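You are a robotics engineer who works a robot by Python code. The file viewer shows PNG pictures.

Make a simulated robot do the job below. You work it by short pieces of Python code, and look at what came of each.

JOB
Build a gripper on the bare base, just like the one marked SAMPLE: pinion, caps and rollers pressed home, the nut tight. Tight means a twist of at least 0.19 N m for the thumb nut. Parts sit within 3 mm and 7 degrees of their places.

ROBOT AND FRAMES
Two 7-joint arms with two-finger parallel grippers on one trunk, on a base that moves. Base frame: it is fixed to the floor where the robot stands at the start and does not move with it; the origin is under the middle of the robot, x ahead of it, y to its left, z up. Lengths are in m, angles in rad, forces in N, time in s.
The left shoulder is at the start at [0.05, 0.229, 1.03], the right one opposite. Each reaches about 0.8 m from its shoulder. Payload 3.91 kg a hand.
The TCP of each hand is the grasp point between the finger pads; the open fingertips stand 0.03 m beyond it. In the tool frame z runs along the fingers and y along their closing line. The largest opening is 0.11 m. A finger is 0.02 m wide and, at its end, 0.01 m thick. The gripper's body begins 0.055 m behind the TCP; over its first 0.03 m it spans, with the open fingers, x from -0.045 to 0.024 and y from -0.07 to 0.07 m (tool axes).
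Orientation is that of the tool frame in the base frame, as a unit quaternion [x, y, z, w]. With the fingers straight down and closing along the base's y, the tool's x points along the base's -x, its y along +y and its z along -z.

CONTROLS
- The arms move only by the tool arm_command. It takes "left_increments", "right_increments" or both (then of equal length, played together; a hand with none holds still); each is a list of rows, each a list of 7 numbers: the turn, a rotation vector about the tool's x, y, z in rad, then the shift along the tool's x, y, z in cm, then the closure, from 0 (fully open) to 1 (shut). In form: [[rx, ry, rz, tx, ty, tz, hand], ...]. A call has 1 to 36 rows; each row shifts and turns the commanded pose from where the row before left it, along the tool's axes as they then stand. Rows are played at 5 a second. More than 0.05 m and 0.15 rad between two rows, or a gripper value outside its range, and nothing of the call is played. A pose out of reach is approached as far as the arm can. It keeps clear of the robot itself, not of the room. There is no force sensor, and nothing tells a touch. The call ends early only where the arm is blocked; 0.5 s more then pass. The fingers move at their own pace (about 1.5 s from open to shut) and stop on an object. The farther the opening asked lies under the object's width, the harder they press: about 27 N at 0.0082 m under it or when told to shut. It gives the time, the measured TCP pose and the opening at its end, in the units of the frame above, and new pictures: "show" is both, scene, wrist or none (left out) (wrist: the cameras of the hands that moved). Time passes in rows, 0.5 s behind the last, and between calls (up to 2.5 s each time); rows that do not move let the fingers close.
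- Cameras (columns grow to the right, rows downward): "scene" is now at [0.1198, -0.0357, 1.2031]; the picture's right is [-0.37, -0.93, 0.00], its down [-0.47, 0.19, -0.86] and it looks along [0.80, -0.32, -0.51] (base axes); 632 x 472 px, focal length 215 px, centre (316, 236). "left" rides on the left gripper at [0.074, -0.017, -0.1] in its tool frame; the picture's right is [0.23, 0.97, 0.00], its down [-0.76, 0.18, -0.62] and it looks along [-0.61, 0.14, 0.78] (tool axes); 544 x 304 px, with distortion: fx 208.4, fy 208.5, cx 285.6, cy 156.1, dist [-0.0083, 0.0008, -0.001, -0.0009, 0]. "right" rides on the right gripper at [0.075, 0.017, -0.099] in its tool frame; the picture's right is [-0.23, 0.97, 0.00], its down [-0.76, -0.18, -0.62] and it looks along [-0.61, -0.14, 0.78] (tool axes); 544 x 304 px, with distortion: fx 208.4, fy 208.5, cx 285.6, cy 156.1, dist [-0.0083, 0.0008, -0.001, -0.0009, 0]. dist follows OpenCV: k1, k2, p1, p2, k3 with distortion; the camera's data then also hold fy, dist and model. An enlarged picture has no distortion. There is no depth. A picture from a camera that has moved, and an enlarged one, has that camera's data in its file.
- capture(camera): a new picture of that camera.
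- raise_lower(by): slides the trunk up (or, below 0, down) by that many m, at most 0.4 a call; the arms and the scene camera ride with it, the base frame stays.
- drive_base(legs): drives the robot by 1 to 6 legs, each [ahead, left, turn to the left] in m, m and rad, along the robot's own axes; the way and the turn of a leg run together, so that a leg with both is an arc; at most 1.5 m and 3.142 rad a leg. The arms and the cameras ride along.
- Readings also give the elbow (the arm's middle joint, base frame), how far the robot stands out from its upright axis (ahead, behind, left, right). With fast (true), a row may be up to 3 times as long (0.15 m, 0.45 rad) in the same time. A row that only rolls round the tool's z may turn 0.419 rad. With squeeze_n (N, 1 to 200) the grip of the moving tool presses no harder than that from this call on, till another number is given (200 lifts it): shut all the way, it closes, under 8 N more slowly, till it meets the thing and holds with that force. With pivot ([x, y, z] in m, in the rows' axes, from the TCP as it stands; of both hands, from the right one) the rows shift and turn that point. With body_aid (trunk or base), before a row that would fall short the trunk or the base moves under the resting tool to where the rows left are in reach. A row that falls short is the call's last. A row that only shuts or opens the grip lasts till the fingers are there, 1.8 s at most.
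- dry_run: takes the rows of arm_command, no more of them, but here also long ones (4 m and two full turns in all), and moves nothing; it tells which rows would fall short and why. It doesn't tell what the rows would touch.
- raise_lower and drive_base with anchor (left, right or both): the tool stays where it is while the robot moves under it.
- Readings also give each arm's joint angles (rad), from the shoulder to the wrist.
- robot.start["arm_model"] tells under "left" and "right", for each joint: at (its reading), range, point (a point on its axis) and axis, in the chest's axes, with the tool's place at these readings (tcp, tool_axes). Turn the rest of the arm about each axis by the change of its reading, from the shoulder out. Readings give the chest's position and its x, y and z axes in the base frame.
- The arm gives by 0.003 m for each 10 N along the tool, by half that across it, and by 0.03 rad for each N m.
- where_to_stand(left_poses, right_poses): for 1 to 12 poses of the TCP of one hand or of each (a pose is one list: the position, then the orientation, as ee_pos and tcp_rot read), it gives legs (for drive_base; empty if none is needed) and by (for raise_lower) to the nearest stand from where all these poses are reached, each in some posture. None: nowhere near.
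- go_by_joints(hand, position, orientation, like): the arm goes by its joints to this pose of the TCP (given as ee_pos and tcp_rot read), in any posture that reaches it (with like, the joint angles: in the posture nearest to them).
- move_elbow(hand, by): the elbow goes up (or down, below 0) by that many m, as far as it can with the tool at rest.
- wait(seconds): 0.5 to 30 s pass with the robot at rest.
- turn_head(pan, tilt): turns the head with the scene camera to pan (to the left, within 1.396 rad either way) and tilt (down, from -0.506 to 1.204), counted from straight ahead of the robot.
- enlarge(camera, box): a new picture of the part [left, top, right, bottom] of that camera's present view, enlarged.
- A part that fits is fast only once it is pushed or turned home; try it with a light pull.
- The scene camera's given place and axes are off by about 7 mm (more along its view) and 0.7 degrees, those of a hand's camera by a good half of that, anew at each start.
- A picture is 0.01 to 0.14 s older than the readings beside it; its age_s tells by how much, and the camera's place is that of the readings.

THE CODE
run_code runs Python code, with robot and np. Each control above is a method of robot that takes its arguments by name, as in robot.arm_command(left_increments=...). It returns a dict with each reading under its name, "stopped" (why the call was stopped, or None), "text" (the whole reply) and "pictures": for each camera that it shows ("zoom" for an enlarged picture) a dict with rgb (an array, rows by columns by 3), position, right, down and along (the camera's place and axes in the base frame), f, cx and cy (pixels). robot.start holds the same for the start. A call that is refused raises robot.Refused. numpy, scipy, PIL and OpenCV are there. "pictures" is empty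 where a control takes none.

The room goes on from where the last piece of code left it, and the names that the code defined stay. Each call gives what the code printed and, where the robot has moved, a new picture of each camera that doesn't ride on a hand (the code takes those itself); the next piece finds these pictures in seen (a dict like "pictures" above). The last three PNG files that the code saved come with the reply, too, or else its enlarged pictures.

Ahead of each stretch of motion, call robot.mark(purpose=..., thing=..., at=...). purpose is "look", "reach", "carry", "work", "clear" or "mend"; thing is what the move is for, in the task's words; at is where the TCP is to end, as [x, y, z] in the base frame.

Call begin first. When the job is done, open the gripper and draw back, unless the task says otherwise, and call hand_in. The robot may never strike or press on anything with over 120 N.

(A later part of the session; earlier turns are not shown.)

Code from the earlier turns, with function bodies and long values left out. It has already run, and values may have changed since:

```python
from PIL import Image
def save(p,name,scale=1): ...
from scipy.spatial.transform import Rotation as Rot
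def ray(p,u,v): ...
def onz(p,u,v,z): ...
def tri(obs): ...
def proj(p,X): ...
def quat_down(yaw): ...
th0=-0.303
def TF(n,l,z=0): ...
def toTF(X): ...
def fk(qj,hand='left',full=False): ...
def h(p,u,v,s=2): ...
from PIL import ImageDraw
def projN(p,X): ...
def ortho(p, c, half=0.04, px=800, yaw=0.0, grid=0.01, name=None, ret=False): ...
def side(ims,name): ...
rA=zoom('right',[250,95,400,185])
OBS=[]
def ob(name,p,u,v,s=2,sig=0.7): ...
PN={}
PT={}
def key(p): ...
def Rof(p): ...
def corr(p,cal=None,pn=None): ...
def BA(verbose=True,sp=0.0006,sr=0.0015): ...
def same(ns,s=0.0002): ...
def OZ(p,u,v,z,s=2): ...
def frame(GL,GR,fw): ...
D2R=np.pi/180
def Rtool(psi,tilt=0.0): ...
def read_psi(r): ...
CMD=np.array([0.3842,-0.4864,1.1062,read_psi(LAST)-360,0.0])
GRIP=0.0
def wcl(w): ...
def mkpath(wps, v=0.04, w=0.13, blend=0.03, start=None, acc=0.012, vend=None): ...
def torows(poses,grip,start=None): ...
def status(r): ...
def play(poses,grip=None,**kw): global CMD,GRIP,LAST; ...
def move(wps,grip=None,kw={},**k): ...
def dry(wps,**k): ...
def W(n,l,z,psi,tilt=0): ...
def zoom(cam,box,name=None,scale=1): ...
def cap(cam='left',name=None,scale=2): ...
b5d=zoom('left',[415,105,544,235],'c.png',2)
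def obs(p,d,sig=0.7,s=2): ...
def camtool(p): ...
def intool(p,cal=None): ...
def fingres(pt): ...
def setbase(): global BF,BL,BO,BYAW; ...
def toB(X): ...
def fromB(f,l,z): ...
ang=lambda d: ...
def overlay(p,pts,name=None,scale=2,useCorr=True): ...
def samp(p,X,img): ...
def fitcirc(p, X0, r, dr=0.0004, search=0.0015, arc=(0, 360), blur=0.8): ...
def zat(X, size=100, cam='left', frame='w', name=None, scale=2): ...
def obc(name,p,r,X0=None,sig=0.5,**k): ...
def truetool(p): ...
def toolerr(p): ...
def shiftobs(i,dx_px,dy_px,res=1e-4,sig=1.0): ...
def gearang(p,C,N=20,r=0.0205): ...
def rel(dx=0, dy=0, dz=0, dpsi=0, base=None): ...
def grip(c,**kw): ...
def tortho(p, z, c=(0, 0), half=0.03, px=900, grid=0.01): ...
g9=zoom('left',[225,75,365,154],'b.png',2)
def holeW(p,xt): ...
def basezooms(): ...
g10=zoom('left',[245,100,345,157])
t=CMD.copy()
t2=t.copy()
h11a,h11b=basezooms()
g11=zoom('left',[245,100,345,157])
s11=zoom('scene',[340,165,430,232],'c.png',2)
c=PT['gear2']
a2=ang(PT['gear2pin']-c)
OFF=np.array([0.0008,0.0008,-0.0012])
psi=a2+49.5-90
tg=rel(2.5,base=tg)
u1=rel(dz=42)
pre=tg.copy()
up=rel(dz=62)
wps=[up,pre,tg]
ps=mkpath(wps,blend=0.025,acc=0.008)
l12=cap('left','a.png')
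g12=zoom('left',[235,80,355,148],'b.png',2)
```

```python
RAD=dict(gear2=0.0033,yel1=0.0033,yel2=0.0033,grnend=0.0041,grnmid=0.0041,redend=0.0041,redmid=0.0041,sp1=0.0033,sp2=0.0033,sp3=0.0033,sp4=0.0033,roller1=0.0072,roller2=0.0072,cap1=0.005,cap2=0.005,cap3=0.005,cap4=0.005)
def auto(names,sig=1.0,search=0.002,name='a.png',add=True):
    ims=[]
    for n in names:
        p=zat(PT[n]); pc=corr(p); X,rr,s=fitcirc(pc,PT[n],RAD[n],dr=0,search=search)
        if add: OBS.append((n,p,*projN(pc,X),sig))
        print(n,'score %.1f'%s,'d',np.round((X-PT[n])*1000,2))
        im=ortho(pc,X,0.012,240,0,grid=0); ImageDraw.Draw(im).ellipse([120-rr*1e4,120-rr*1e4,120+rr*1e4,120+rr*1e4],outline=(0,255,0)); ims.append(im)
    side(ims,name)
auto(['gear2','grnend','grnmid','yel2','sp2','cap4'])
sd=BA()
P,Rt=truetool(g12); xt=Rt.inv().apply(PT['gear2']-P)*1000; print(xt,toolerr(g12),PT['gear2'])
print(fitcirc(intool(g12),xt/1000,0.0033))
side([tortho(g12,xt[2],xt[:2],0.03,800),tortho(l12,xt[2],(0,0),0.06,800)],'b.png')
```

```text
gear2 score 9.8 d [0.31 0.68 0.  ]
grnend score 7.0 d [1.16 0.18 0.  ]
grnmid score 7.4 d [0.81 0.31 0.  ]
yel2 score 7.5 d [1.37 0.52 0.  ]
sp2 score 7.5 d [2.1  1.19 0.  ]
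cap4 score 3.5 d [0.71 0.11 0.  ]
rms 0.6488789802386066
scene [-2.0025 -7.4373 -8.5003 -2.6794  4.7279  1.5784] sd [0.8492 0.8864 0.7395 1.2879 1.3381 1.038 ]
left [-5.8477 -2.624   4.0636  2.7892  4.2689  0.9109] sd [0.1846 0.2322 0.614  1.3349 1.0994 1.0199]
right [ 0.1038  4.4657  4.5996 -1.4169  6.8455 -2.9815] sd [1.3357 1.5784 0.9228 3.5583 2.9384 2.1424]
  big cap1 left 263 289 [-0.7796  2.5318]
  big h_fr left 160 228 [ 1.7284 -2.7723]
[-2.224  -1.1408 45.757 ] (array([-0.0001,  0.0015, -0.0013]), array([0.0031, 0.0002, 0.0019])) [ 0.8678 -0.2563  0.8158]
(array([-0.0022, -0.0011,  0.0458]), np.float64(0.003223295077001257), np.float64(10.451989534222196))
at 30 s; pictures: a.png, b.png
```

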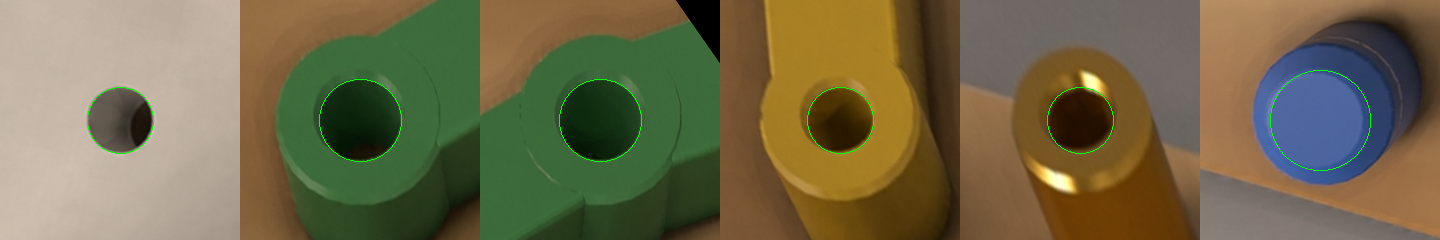

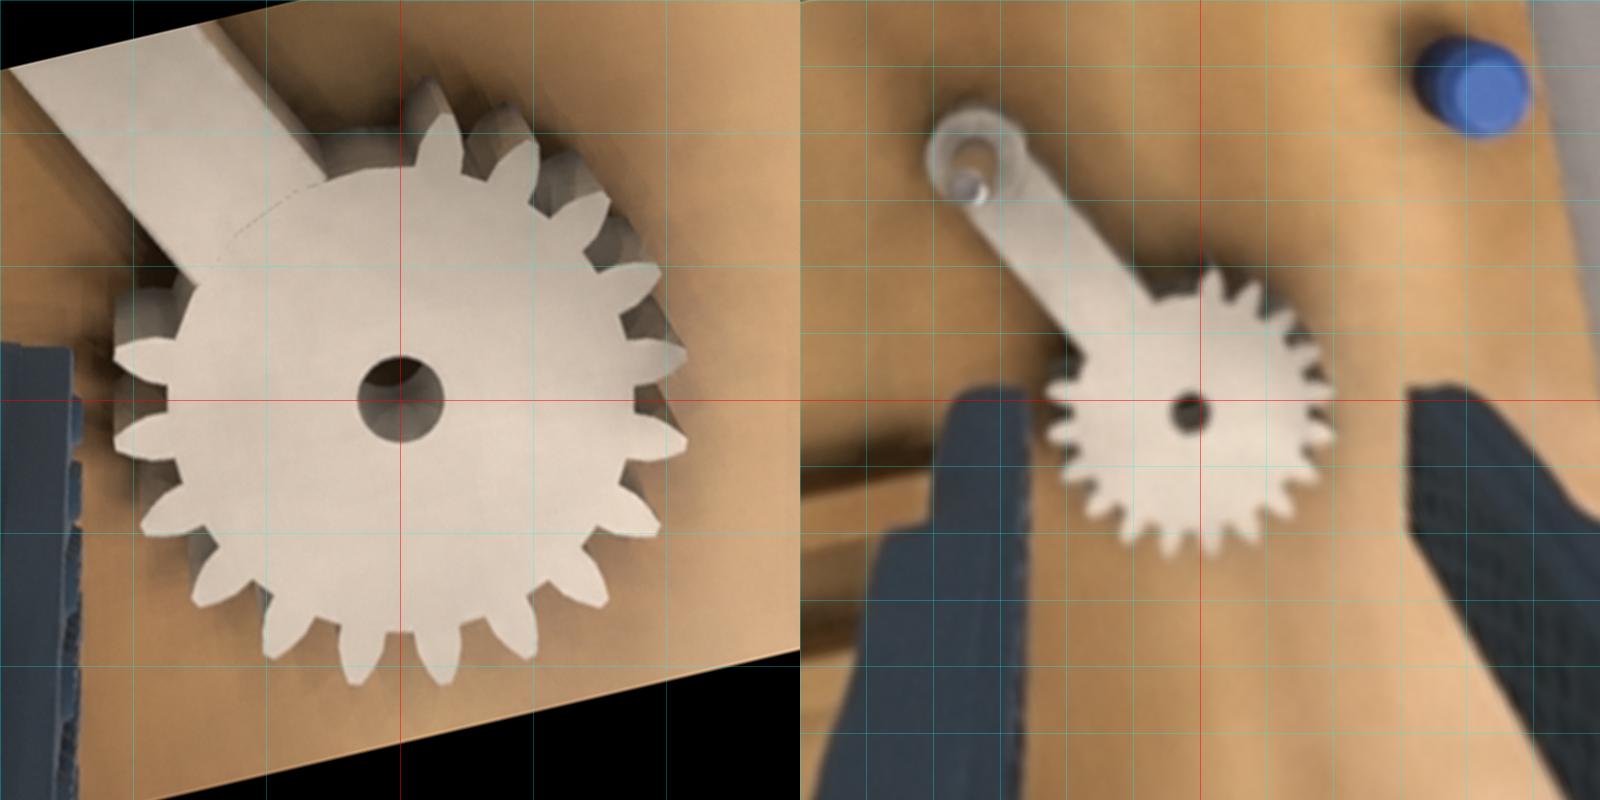

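```python
for i in range(-5,-1):
    n,p,u,v,s=OBS[i]; pc=corr(p); X=onz(pc,u,v,PT[n][2]-0.0007)+np.array([0,0,0.0007]); OBS[i]=(n,p,*projN(pc,X),1.3)
OBS.pop()
move([rel(1.0,-1.1,-3),rel(1.0,-1.1,-22.4)],v=0.01,acc=0.004,blend=0.002)
grip(1.0,squeeze_n=15)
g13=zoom('left',[235,90,355,158])
X,rr,s=fitcirc(intool(g13),[-0.003,0,0.0233],0.0033); print(X*1000,rr,s)
tortho(g13,23.3,X[:2]*1000).save('a.png')
```

```text
t 31.1 stopped None | pos [0.8667, -0.2605, 0.8399] err mm [ 0.3  0.3 -0.6] rot deg [ 0.06 -0.1   0.1 ] w 0.0494 
  q [1.541, 1.953, -1.548, 2.096, -1.566, 1.564, -0.391] elbowTF [0.823 0.298 1.029] chest [0.3522, -0.0352, 1.0291]
t 32.0 stopped None | pos [0.8667, -0.2604, 0.8399] err mm [ 0.3  0.4 -0.6] rot deg [ 0.06 -0.1   0.1 ] w 0.0423 
  q [1.541, 1.953, -1.548, 2.098, -1.566, 1.564, -0.391] elbowTF [0.823 0.298 1.029] chest [0.3522, -0.0352, 1.0291]
[-2.741  -0.1508 23.3   ] 0.0032204735882242082 9.694173256992478
at 32 s; pictures: scene, a.png
```

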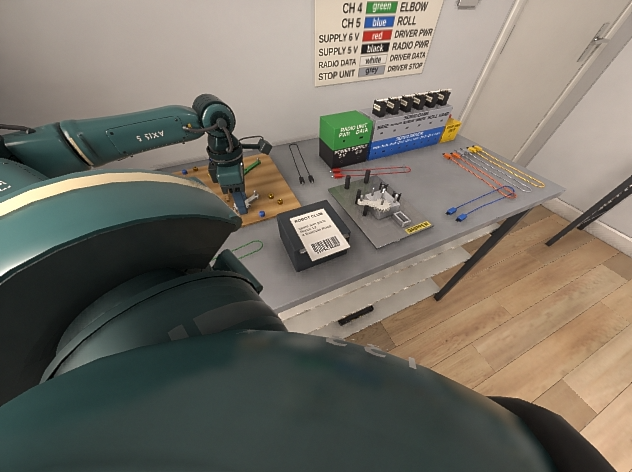

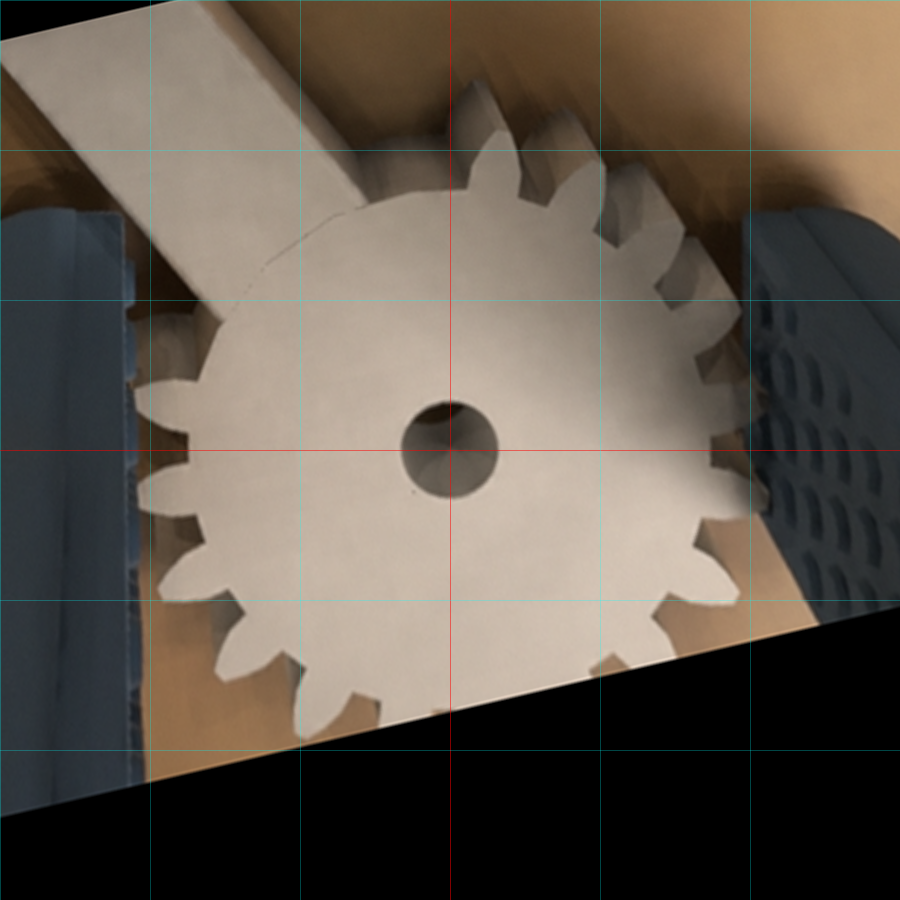

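```python
setbase(); BY=(BYAW-th0)/D2R
OFFB=np.array([0.0010,0.0006,-0.0013]); TILTB=np.array([0.28,0.32,0])*D2R
def cmdfor(X,xt,psi,tilt=0.0,off=None,tl=None):
    off=OFFB if off is None else off; tl=TILTB if tl is None else tl
    Rt=Rot.from_rotvec(tl)*Rtool(psi,tilt); return np.r_[np.array(X)-Rt.apply(np.array(xt)/1000)-off,psi,tilt]
HX=[-3.05,-0.05,31.8]
tg=cmdfor(PT['GR']+np.array([0,0,0.003]),HX,BY-90.5)
up=rel(dz=95); pre=tg.copy(); pre[2]=0.94
robot.mark(purpose='carry',thing='second gear link',at=[float(tg[0]),float(tg[1]),0.868])
move([up,pre,tg],blend=0.03,vend=0.006)
l14=cap('left','a.png'); g14=zoom('left',[225,80,365,159],'b.png',2); s14=zoom('scene',[340,165,430,232],'c.png',2)
```

```text
t 35.8 stopped None | pos [0.5996, -0.5426, 0.898] err mm [ 0.5 -0.6  0.5] rot deg [ 0.25  0.04 -0.32] w 0.0422 
  q [1.592, 0.709, -1.414, 1.497, -1.566, 1.744, 0.438] elbowTF [ 0.842 -0.065  1.034] chest [0.3536, -0.0351, 1.0284]
at 36 s; pictures: scene, a.png, b.png, c.png
```

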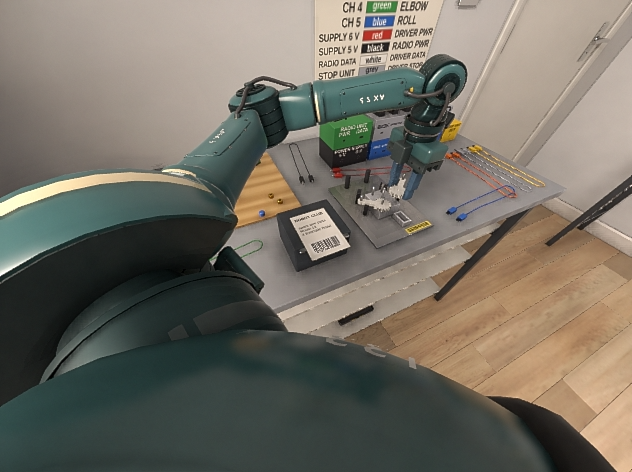

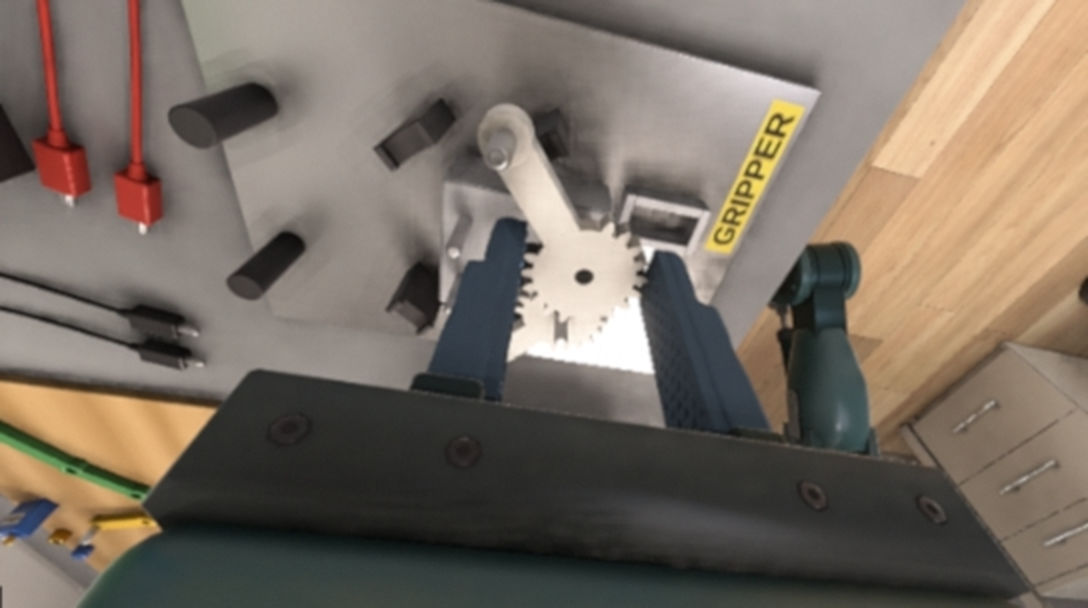

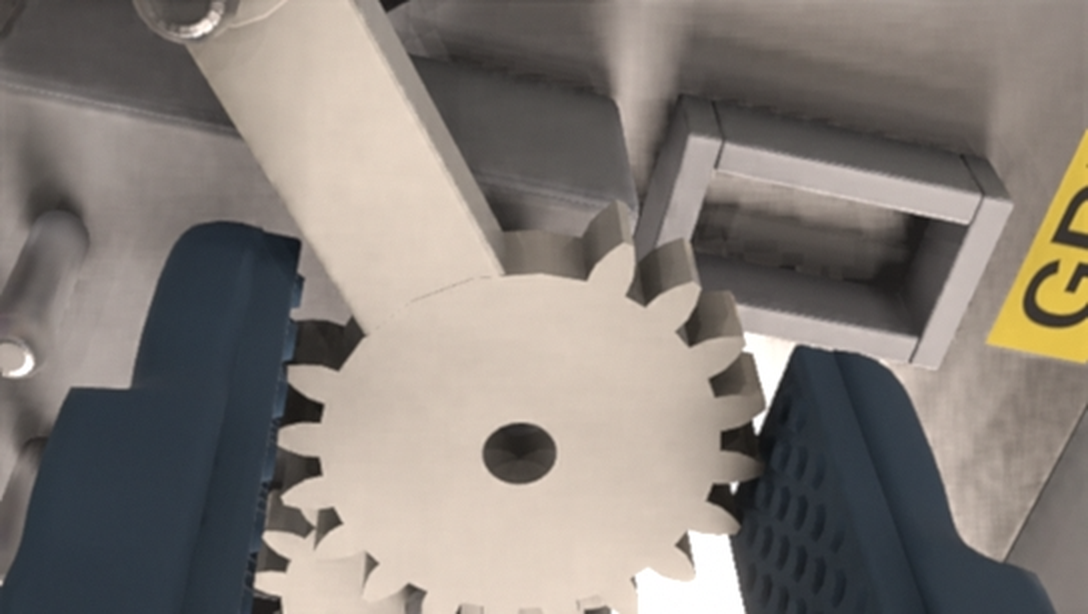

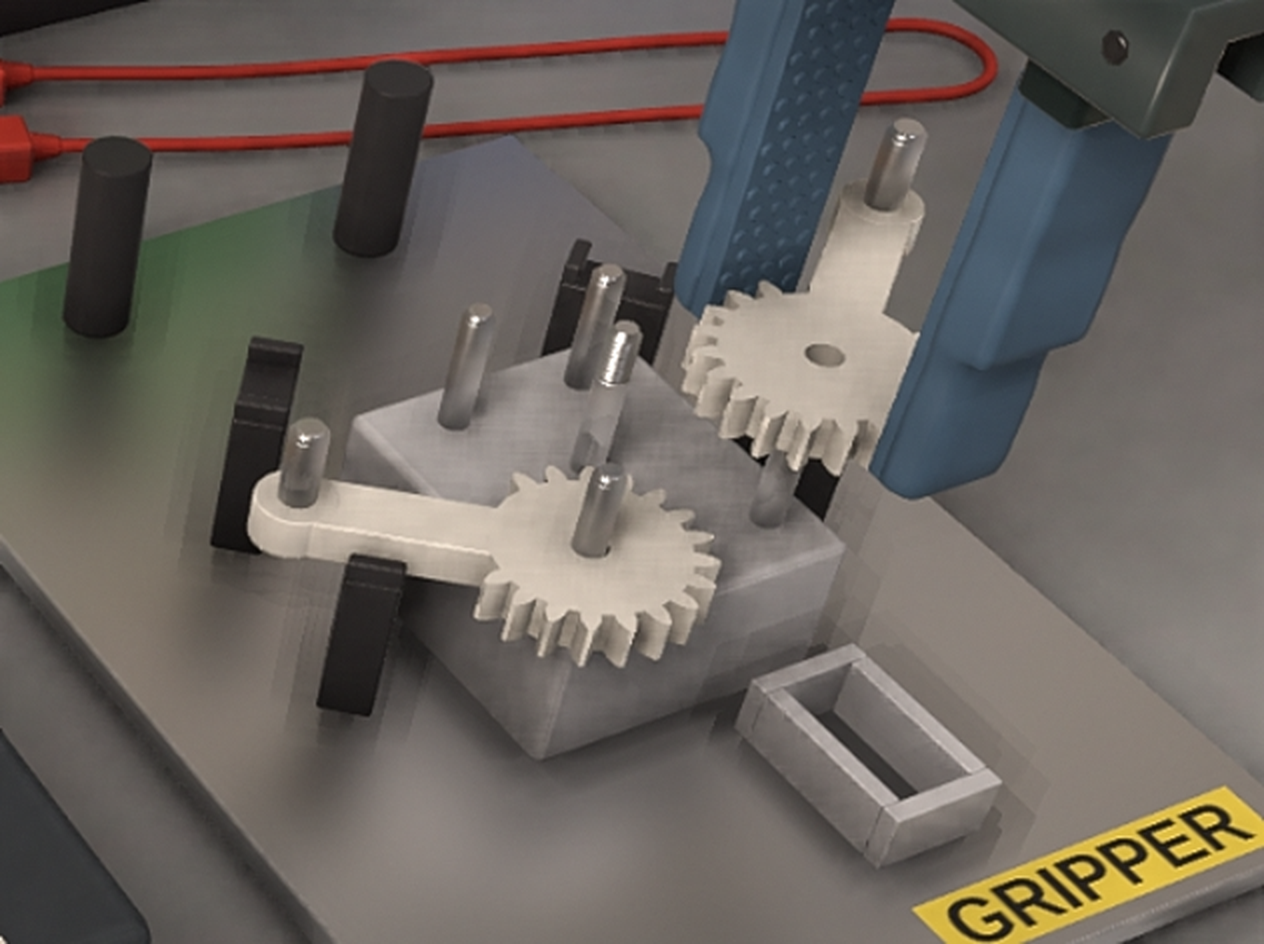

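```python
def visible(p,X,m=8):
    u,v=projN(corr(p),X); return m<u<544-m and m<v<300
MONT={}
def mont(names,half=0.006,px=240,name='a.png',fit={}):
    ims=[]; MONT.clear()
    for n in names:
        p=zat(PT[n],size=90); pc=corr(p); X=PT[n].copy()
        im=ortho(pc,X,half,px,BYAW,grid=0.002); d=ImageDraw.Draw(im); d.text((3,3),n,fill=(255,255,0))
        if n in fit:
            Xf,rr,s=fitcirc(pc,X,fit[n],dr=0.0002,search=0.0025); k=px/2/half; dd=Xf-X; u=px/2-(dd@BL)*k; v=px/2-(dd@BF)*k
            d.ellipse([u-rr*k,v-rr*k,u+rr*k,v+rr*k],outline=(0,255,0)); print(n,'fit px %.1f %.1f r %.2f score %.1f'%(u,v,rr*1000,s))
        else: Xf=None
        MONT[n]=(p,pc,X,half,px,Xf); ims.append(im)
    W_=5; rows=[ims[i:i+W_] for i in range(0,len(ims),W_)]; o=Image.new('RGB',(px*min(W_,len(ims)),px*len(rows)))
    for j,rw in enumerate(rows):
        for i,im in enumerate(rw): o.paste(im,(i*px,j*px))
    o.save(name)
def pick(d,sig=0.7):
    # d: name -> (u,v) in the montage picture (whole-picture pixels), or None to take the fit
    for n,a in d.items():
        p,pc,X,half,px,Xf=MONT[n]
        if a is not None:
            u,v=a[0]%px,a[1]%px; k=px/2/half; Xf=X-BL*(u+0.5-px/2)/k-BF*(v+0.5-px/2)/k
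        OBS.append((n,p,*projN(pc,Xf),sig))
FIT=dict(GL=0.0018,GR=0.0018,YL=0.0018,YR=0.0018,screw=0.0019,postL=0.0066,postR=0.0066)
mont(['YR','GL','h_fr','h_nr','h_nl','postL','postR'],half=0.008,px=300,fit=FIT)
X,rr,s=fitcirc(intool(g14),[-0.003,0,0.0238],0.0033); print(X*1000,rr,s)
```

```text
YR fit px 124.2 150.9 r 1.77 score 7.9
GL fit px 136.0 144.7 r 1.68 score 9.2
postL fit px 131.9 148.6 r 6.92 score 5.7
postR fit px 129.4 143.4 r 6.74 score 5.4
[-3.035  -0.0663 23.8   ] 0.0032173980737810123 10.937663349219777
at 36 s; pictures: a.png
```

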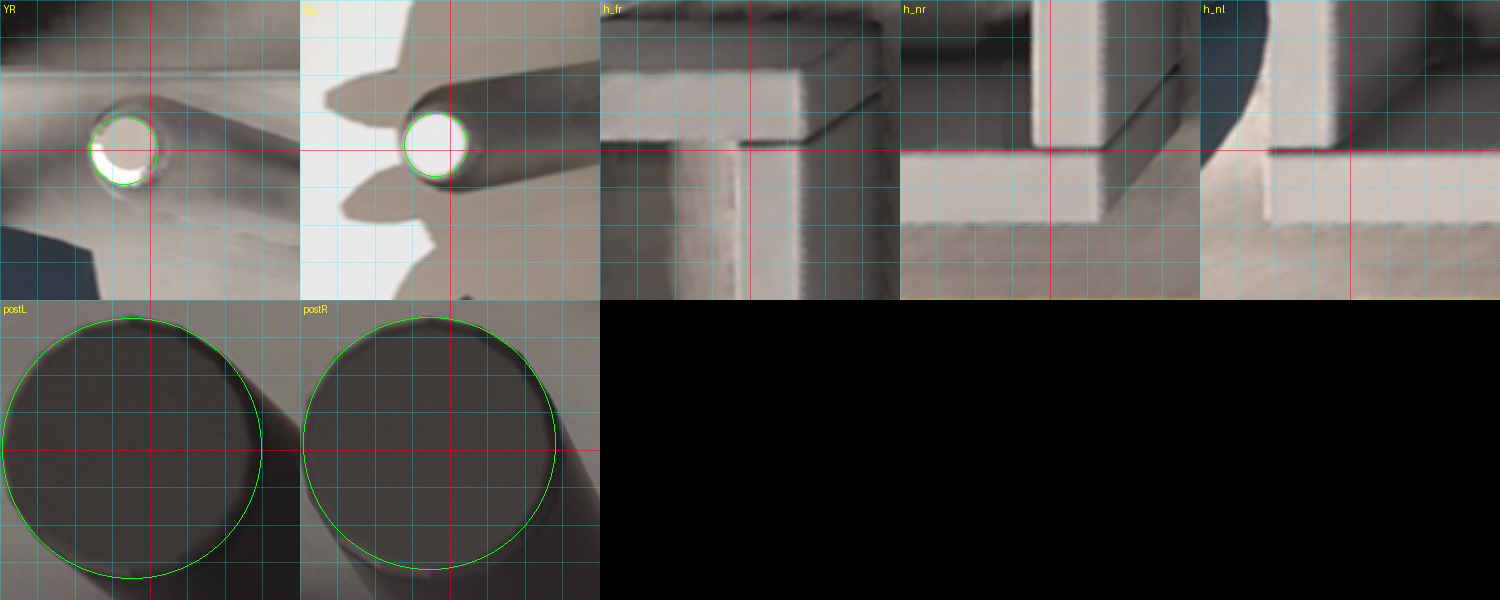

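```python
pick(dict(YR=(129,145),GL=(435,144),h_fr=(738,143),h_nr=(1033,149),h_nl=(1334,149)));pick(dict(postL=(126,448),postR=(426,447)),1.0)
sd=BA(); setbase()
def rep(p): e=toolerr(p); print('toolerr',np.round(e[0]*1000,2),np.round(e[1]/D2R,2),'PN',np.round(PN[key(p)]*1000,2))
rep(g14)
d=PT['GR']-holeW(g14,HX); print(d*1000,(BYAW-th0)/D2R)
ZB=PT['postL'][2]-0.008
q=zat(PT['GL'],size=100)
side([ortho(corr(q),np.r_[PT['GL'][:2],ZB+0.008],0.03,700,BYAW),ortho(corr(s14),np.r_[PT['GL'][:2],ZB+0.008],0.03,700,BYAW)],'a.png')
```

```text
rms 0.6508157485813695
scene [-2.0444 -7.3272 -8.3507 -2.3643  4.7477  1.5464] sd [0.8501 0.8841 0.7268 1.2939 1.3286 1.0271]
left [-5.8089 -2.6436  4.1088  2.6739  4.0724  0.7222] sd [0.1825 0.2316 0.6113 1.3341 1.0844 1.0268]
right [ 0.0826  4.4705  4.6426 -1.4227  7.0308 -2.9598] sd [1.3396 1.5805 0.915  3.5645 2.9422 2.1327]
  big h_fr left 160 228 [ 1.8044 -2.6229]
  big cap3 left 517 247 [-0.0157  2.5573]
toolerr [ 0.86  0.46 -1.11] [ 0.18  0.17 -0.38] PN [-0.54 -0.53 -0.01 -0.09 -0.51 -1.23]
[ 0.1284  0.3681 -3.0612] 0.9835703867763645
at 36 s; pictures: a.png
```

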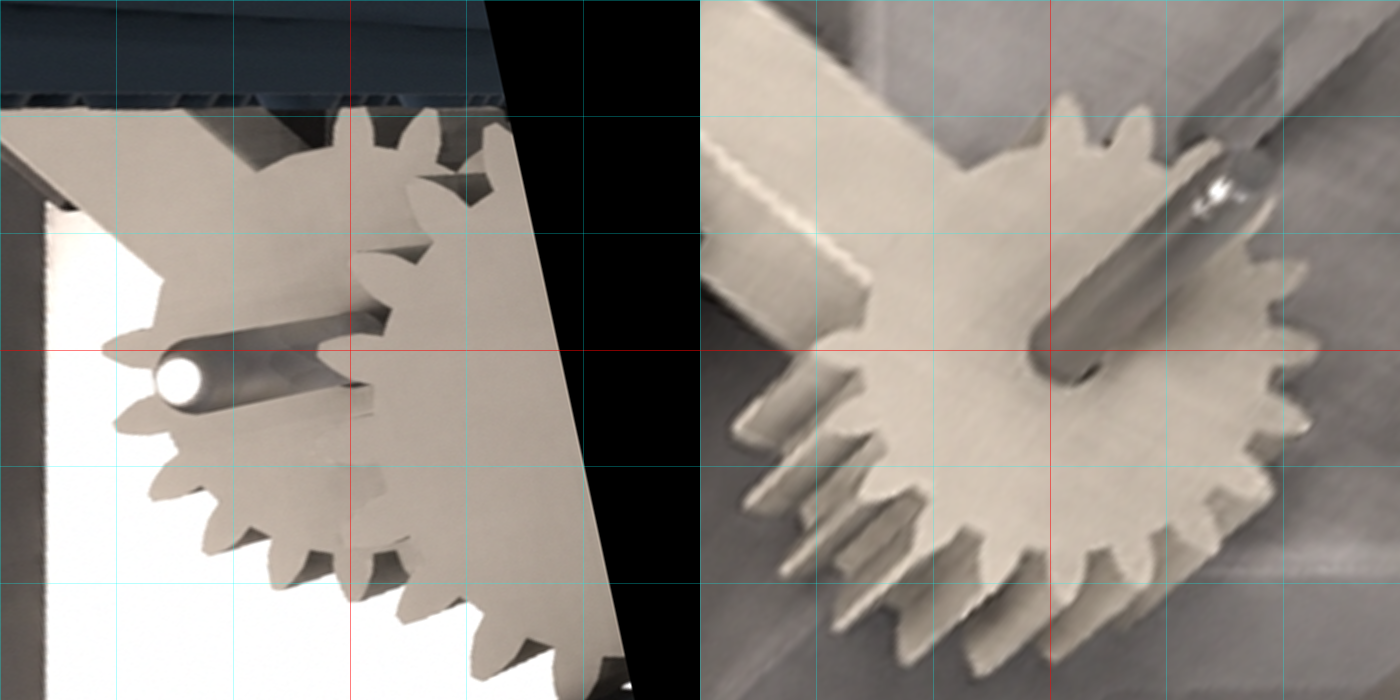

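```python
t=CMD.copy(); t[:3]+=np.array([0.0001,0.0003,-0.002]); t[3]+=0.45; t2=t.copy(); t2[2]=CMD[2]-0.0031-0.0244+0.0095
ps=mkpath([t],v=0.002,acc=0.002)+mkpath([t2],v=0.005,acc=0.002,start=t,vend=0.003)
play(ps)
g15=zoom('left',[240,118,340,175],'a.png',2); s15=zoom('scene',[355,180,415,225],'b.png',2)
tortho(g15,23.8,(-20,0),0.02,700).save('c.png')
```

```text
t 37.6 stopped None | pos [0.5997, -0.5415, 0.8799] err mm [0.5 0.2 0.4] rot deg [ 0.07 -0.09 -0.11] w 0.0422 
  q [1.562, 0.717, -1.426, 1.513, -1.587, 1.71, 0.452] elbowTF [ 0.841 -0.061  1.027] chest [0.3537, -0.0353, 1.0284]
at 38 s; pictures: scene, a.png, b.png, c.png
```

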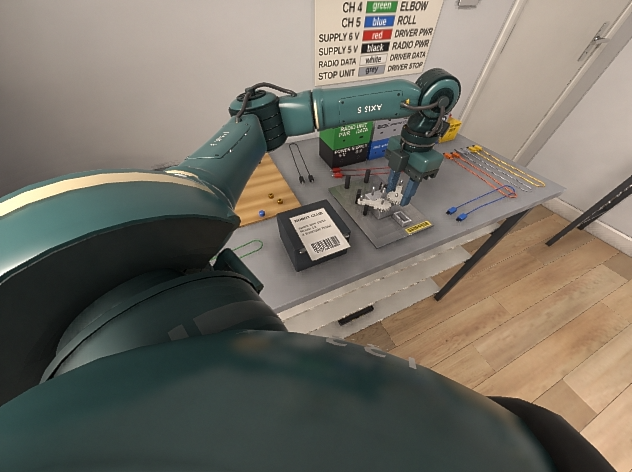

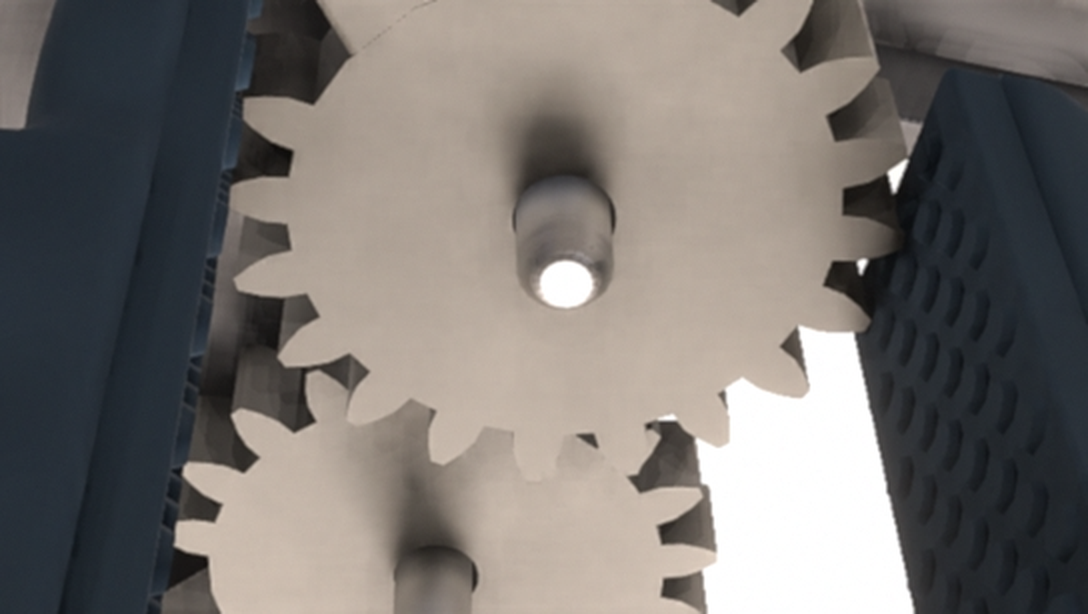

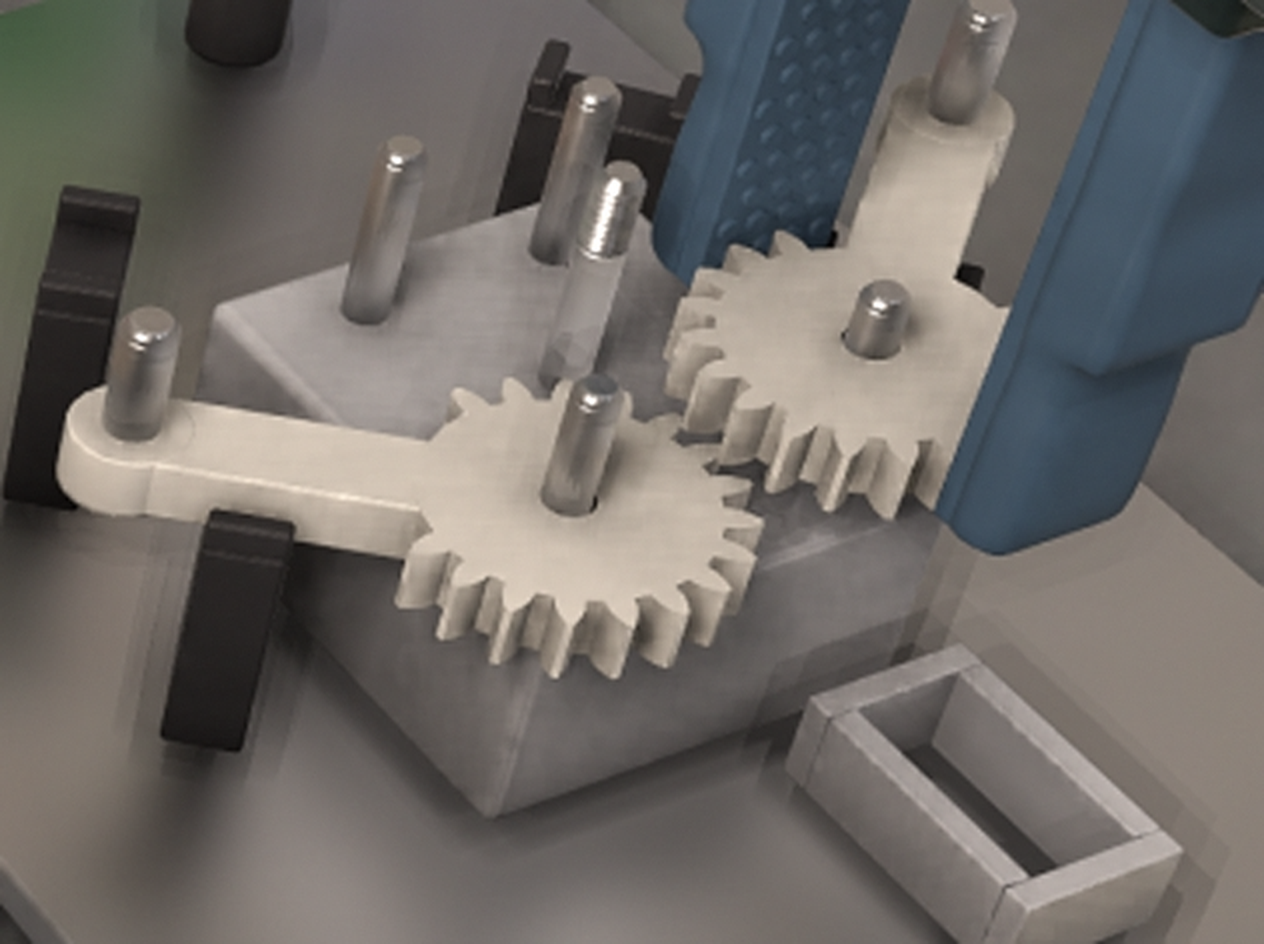

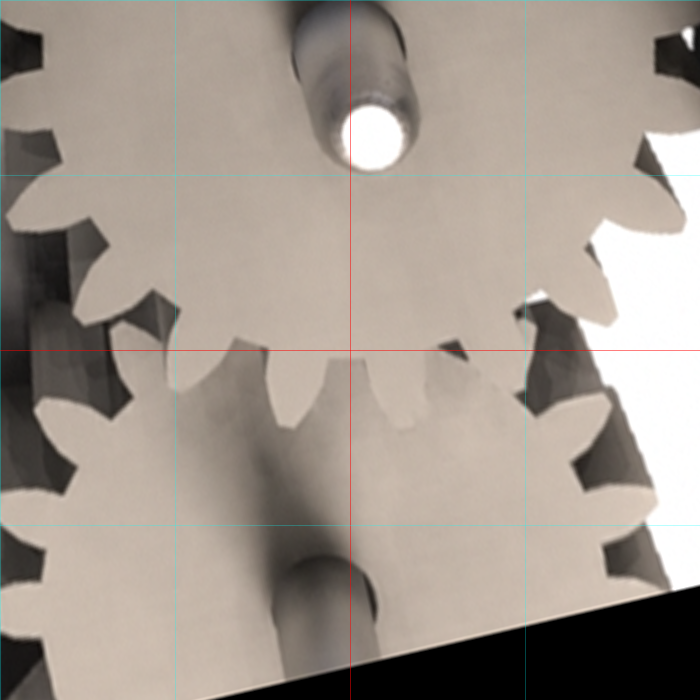

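```python
move([rel(dz=-9.5)],v=0.003,acc=0.002)
g16=zoom('left',[240,118,340,175],'a.png',2); s16=zoom('scene',[355,180,415,225],'b.png',2)
tortho(g16,23.8,(-20,0),0.02,700).save('c.png')
```

```text
t 38.6 stopped None | pos [0.5993, -0.5424, 0.8694] err mm [ 0.1 -0.7 -0.6] rot deg [-0.  -0.  -0.2] w 0.0422 
  q [1.546, 0.717, -1.431, 1.513, -1.595, 1.695, 0.449] elbowTF [ 0.842 -0.059  1.024] chest [0.3536, -0.0351, 1.0284]
at 39 s; pictures: scene, a.png, b.png, c.png
```

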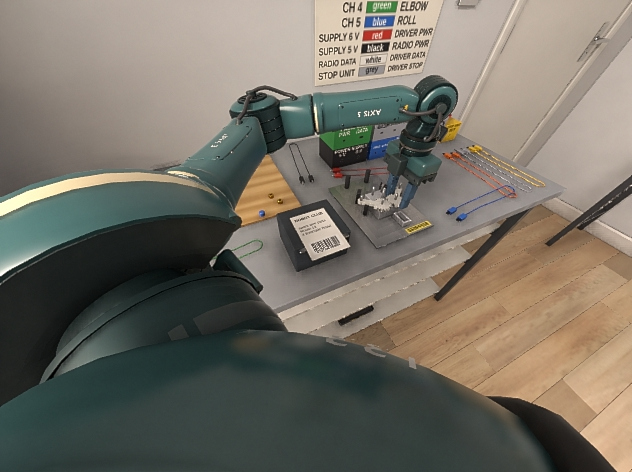

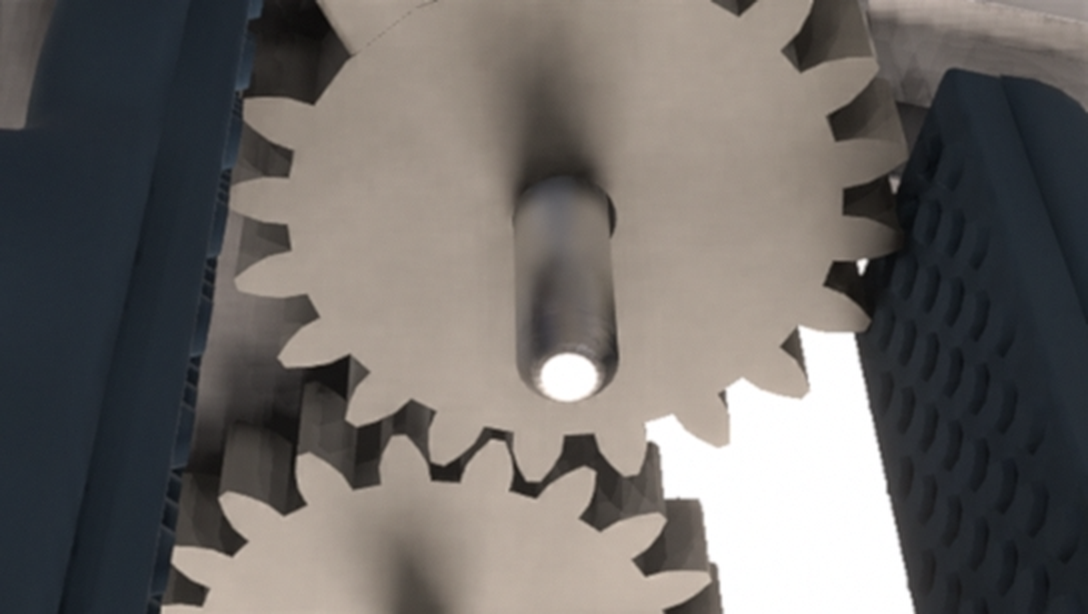

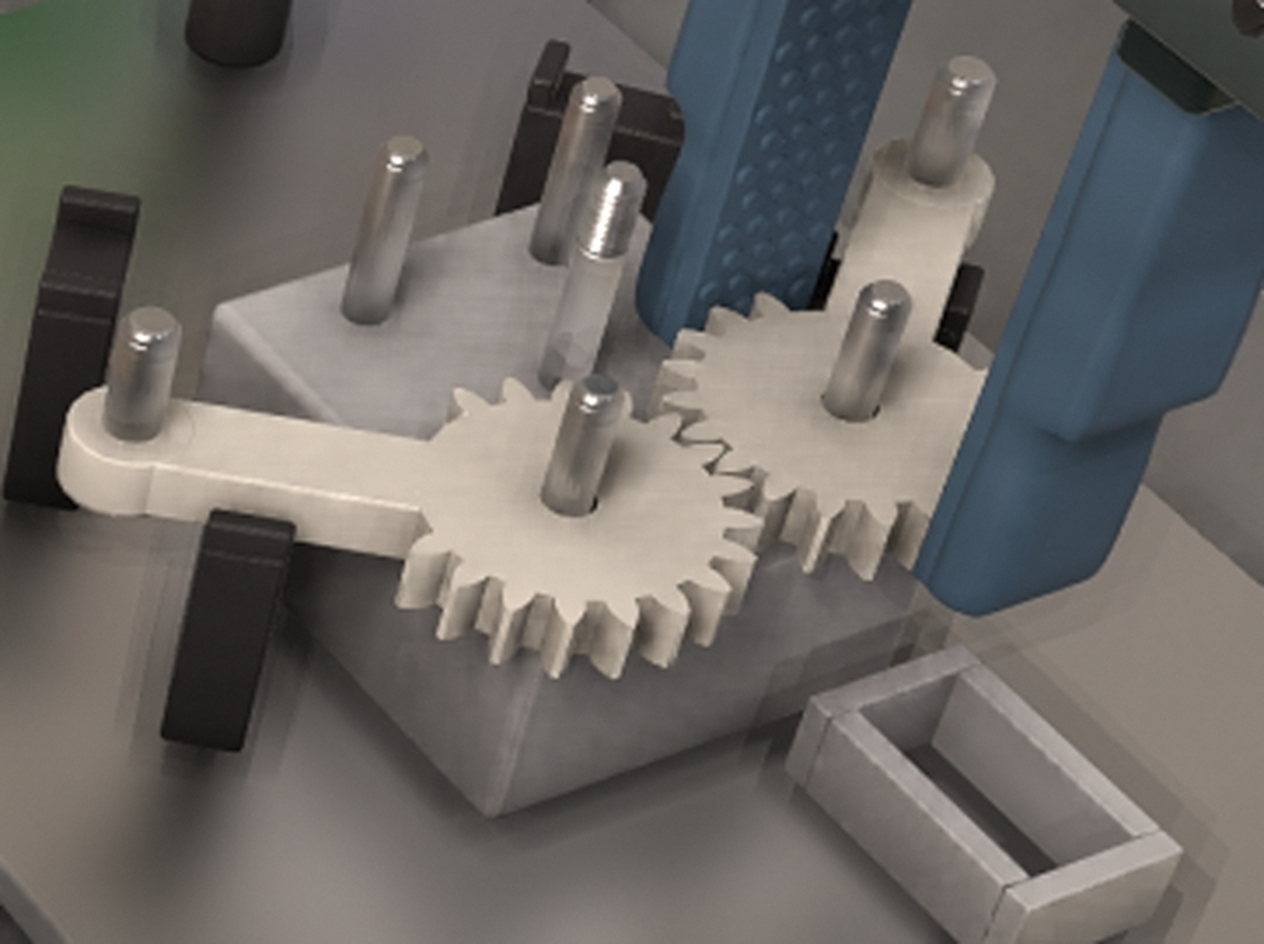

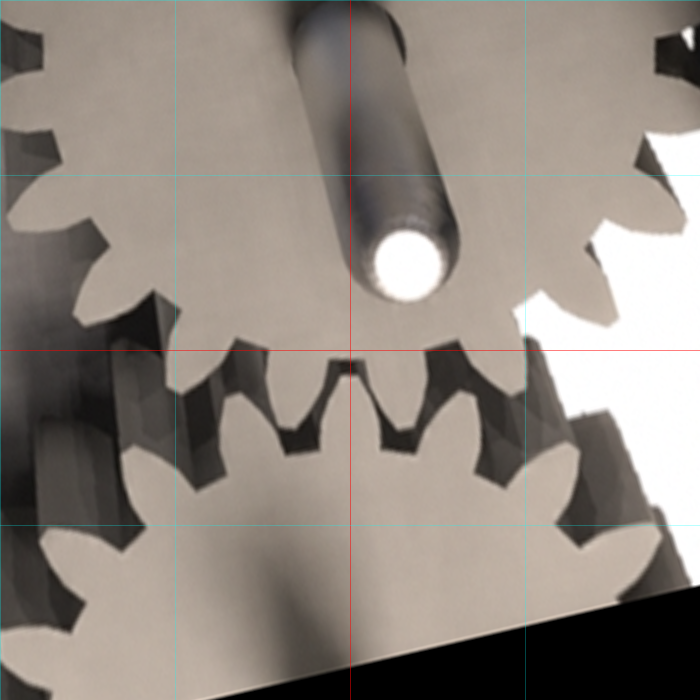

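```python
obs(g16,dict(GR=(567,377)),0.6); obs(g15,dict(GR=(566,283)),0.6)
robot.mark(purpose='clear',thing='second gear link',at=[float(CMD[0]),float(CMD[1]),0.93])
grip(wcl(0.049))
OFF=np.array([0.0003,0.0012,-0.0013])
y2=PT['yel2']; ay=ang(PT['yel2pin']-y2); psi=ay-180; print(ay)
tg=cmdfor(y2+np.array([0,0,0.020]),[16,0,30],psi,off=OFF,tl=np.zeros(3))
up=rel(dz=62); pre=tg.copy(); pre[2]=0.92
wps=[up,pre,tg]; dry(wps,blend=0.025,acc=0.008)
robot.mark(purpose='reach',thing='yellow link',at=[float(tg[0]),float(tg[1]),0.84])
def gsched(ps,g0,g1,z):  # change the opening once the hand is above z
    i=next((i for i,p in enumerate(ps) if p[2]>z),len(ps)-1)+1; return [g0]*i+[g1]*(len(ps)-i)
ps=mkpath(wps,blend=0.025,acc=0.008)
play(ps,gsched(ps,GRIP,wcl(0.024),0.91))
l17=cap('left','a.png'); g17=zoom('left',[235,70,355,170],'b.png',2); s17=zoom('scene',[340,165,430,232],'c.png',2)
```

```text
t 39.1 stopped None | pos [0.5992, -0.5423, 0.8693] err mm [ 0.  -0.6 -0.7] rot deg [-0.  -0.  -0.2] w 0.0492 
  q [1.546, 0.717, -1.431, 1.515, -1.595, 1.695, 0.45] elbowTF [ 0.842 -0.059  1.024] chest [0.3536, -0.0351, 1.0284]
21.833122922531086
20 rows: every row is in reach
t 43.4 stopped None | pos [1.028, -0.2616, 0.8664] err mm [ 1.7 -0.2 -0.6] rot deg [0.11 0.23 0.11] w 0.0241 
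  q [1.517, 1.826, -1.44, 1.449, -1.564, 1.653, -1.92] elbowTF [0.846 0.267 1.032] chest [0.3537, -0.0351, 1.0281]
at 43 s; pictures: scene, a.png, b.png, c.png
```

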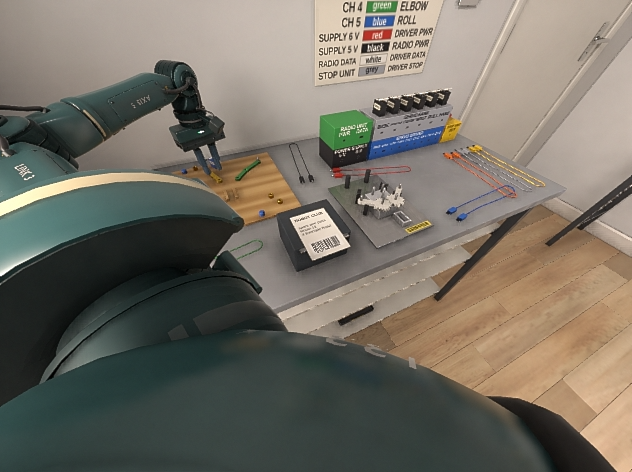

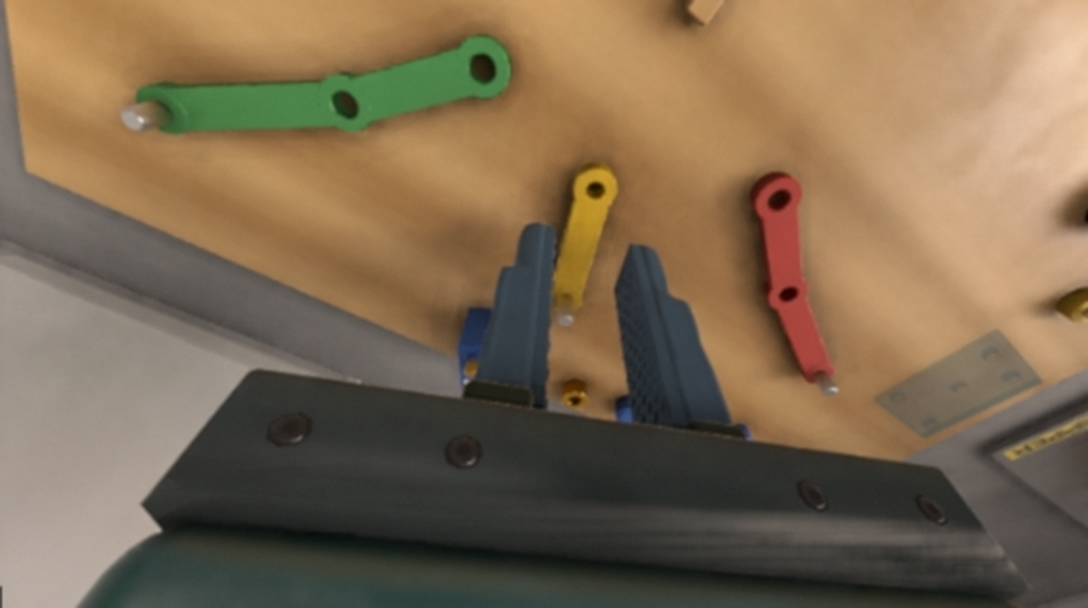

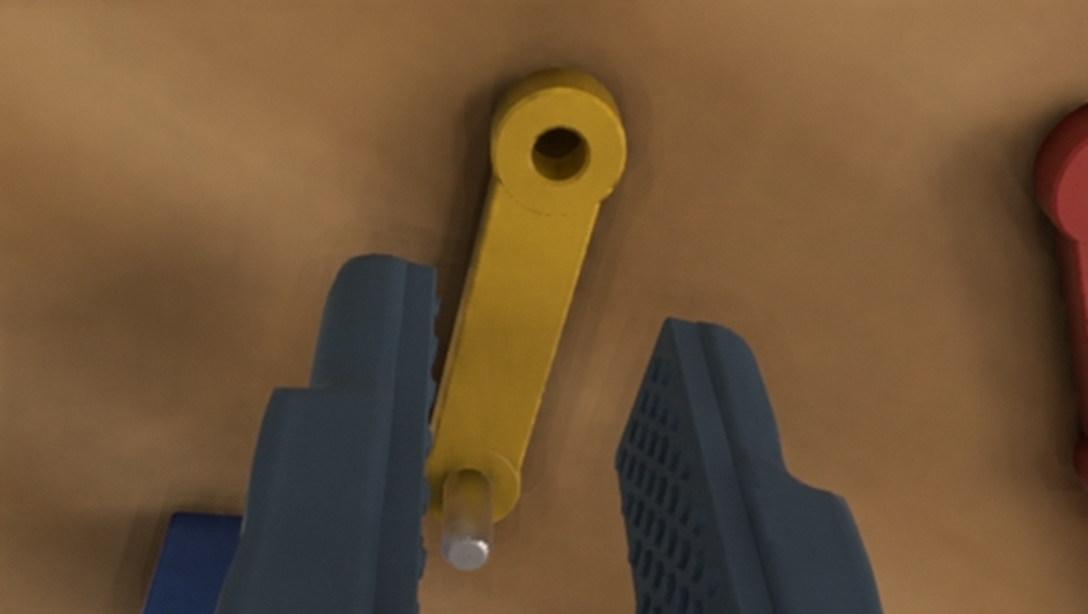

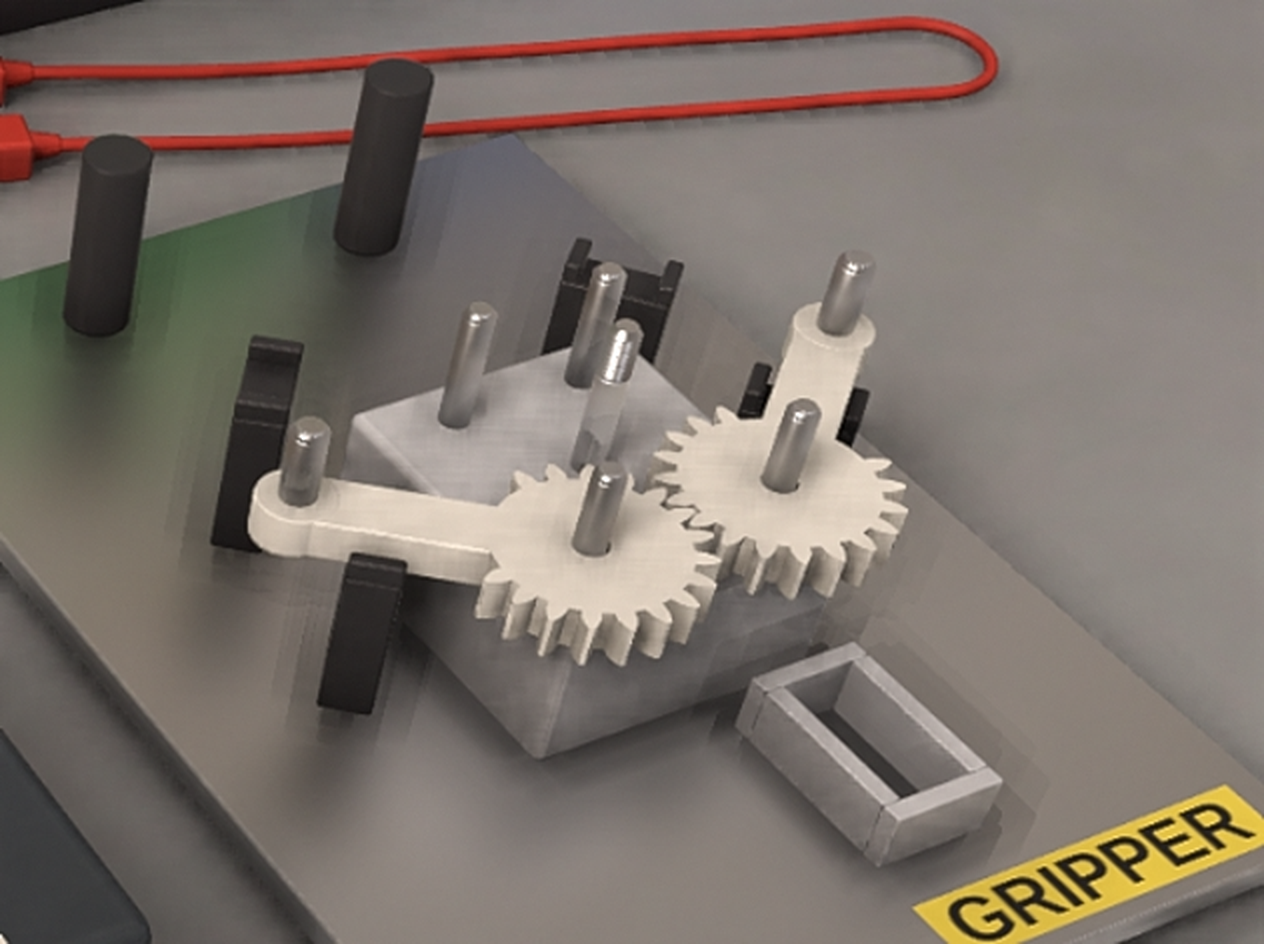

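```python
def auto(names,sig=1.0,search=0.002,name='a.png',add=True):
    ims=[]
    for n in names:
        dz=np.array([0,0,0.0007 if n[:2] in('ye','gr','re','sp') else 0])
        p=zat(PT[n]); pc=corr(p); X,rr,s=fitcirc(pc,PT[n]-dz,RAD[n],dr=0,search=search)
        if add: OBS.append((n,p,*projN(pc,X+dz),sig))
        print(n,'score %.1f'%s,'d',np.round((X+dz-PT[n])*1000,2))
        im=ortho(pc,X,0.012,240,0,grid=0); ImageDraw.Draw(im).ellipse([120-rr*1e4,120-rr*1e4,120+rr*1e4,120+rr*1e4],outline=(0,255,0)); ims.append(im)
    side(ims,name)
auto(['yel2','grnend','grnmid','redend','redmid','sp2'])
obs(g17,dict(yel2pin=(466,553)),0.7)
sd=BA(); rep(g17)
def inT(p,X): P,Rt=truetool(p); return Rt.inv().apply(np.array(X)-P)*1000
xt=inT(g17,PT['yel2']); print(xt,inT(g17,PT['yel2pin']),PT['yel2'])
tortho(g17,xt[2],(0,0),0.04,800).save('b.png')
cv17=zoom('left',[425,155,535,225],'c.png',2)
```

```text
yel2 score 7.1 d [ 0.98 -1.16  0.  ]
grnend score 6.4 d [ 0.85 -1.47  0.  ]
grnmid score 6.4 d [ 1.12 -1.65  0.  ]
redend score 5.8 d [ 0.97 -0.9   0.  ]
redmid score 6.3 d [ 1.1  -0.63  0.  ]
sp2 score 7.4 d [ 1.45 -0.98  0.  ]
rms 0.6453958656292382
scene [-2.0078 -7.4391 -8.4359 -2.1811  4.9632  1.7613] sd [0.845  0.8679 0.695  1.2628 1.3045 1.0129]
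left [-5.7661 -2.6243  3.9155  2.6999  3.7763  0.9249] sd [0.1751 0.2273 0.5871 1.2916 1.0251 0.9868]
right [-0.0807  4.5358  4.4688 -1.6926  6.8982 -2.7639] sd [1.3343 1.582  0.8958 3.5743 2.9246 2.1167]
  big h_fr left 160 228 [ 1.8101 -2.6183]
  big cap3 left 517 247 [-0.0068  2.6403]
toolerr [ 1.32  0.92 -0.22] [0.26 0.26 0.14] PN [-0.41  0.9  -0.54  0.51  0.27  0.07]
[16.5938 -0.1892 50.9722] [-33.2095  -0.0948  36.1285] [ 1.0109 -0.2617  0.8159]
at 43 s; pictures: a.png, b.png, c.png
```

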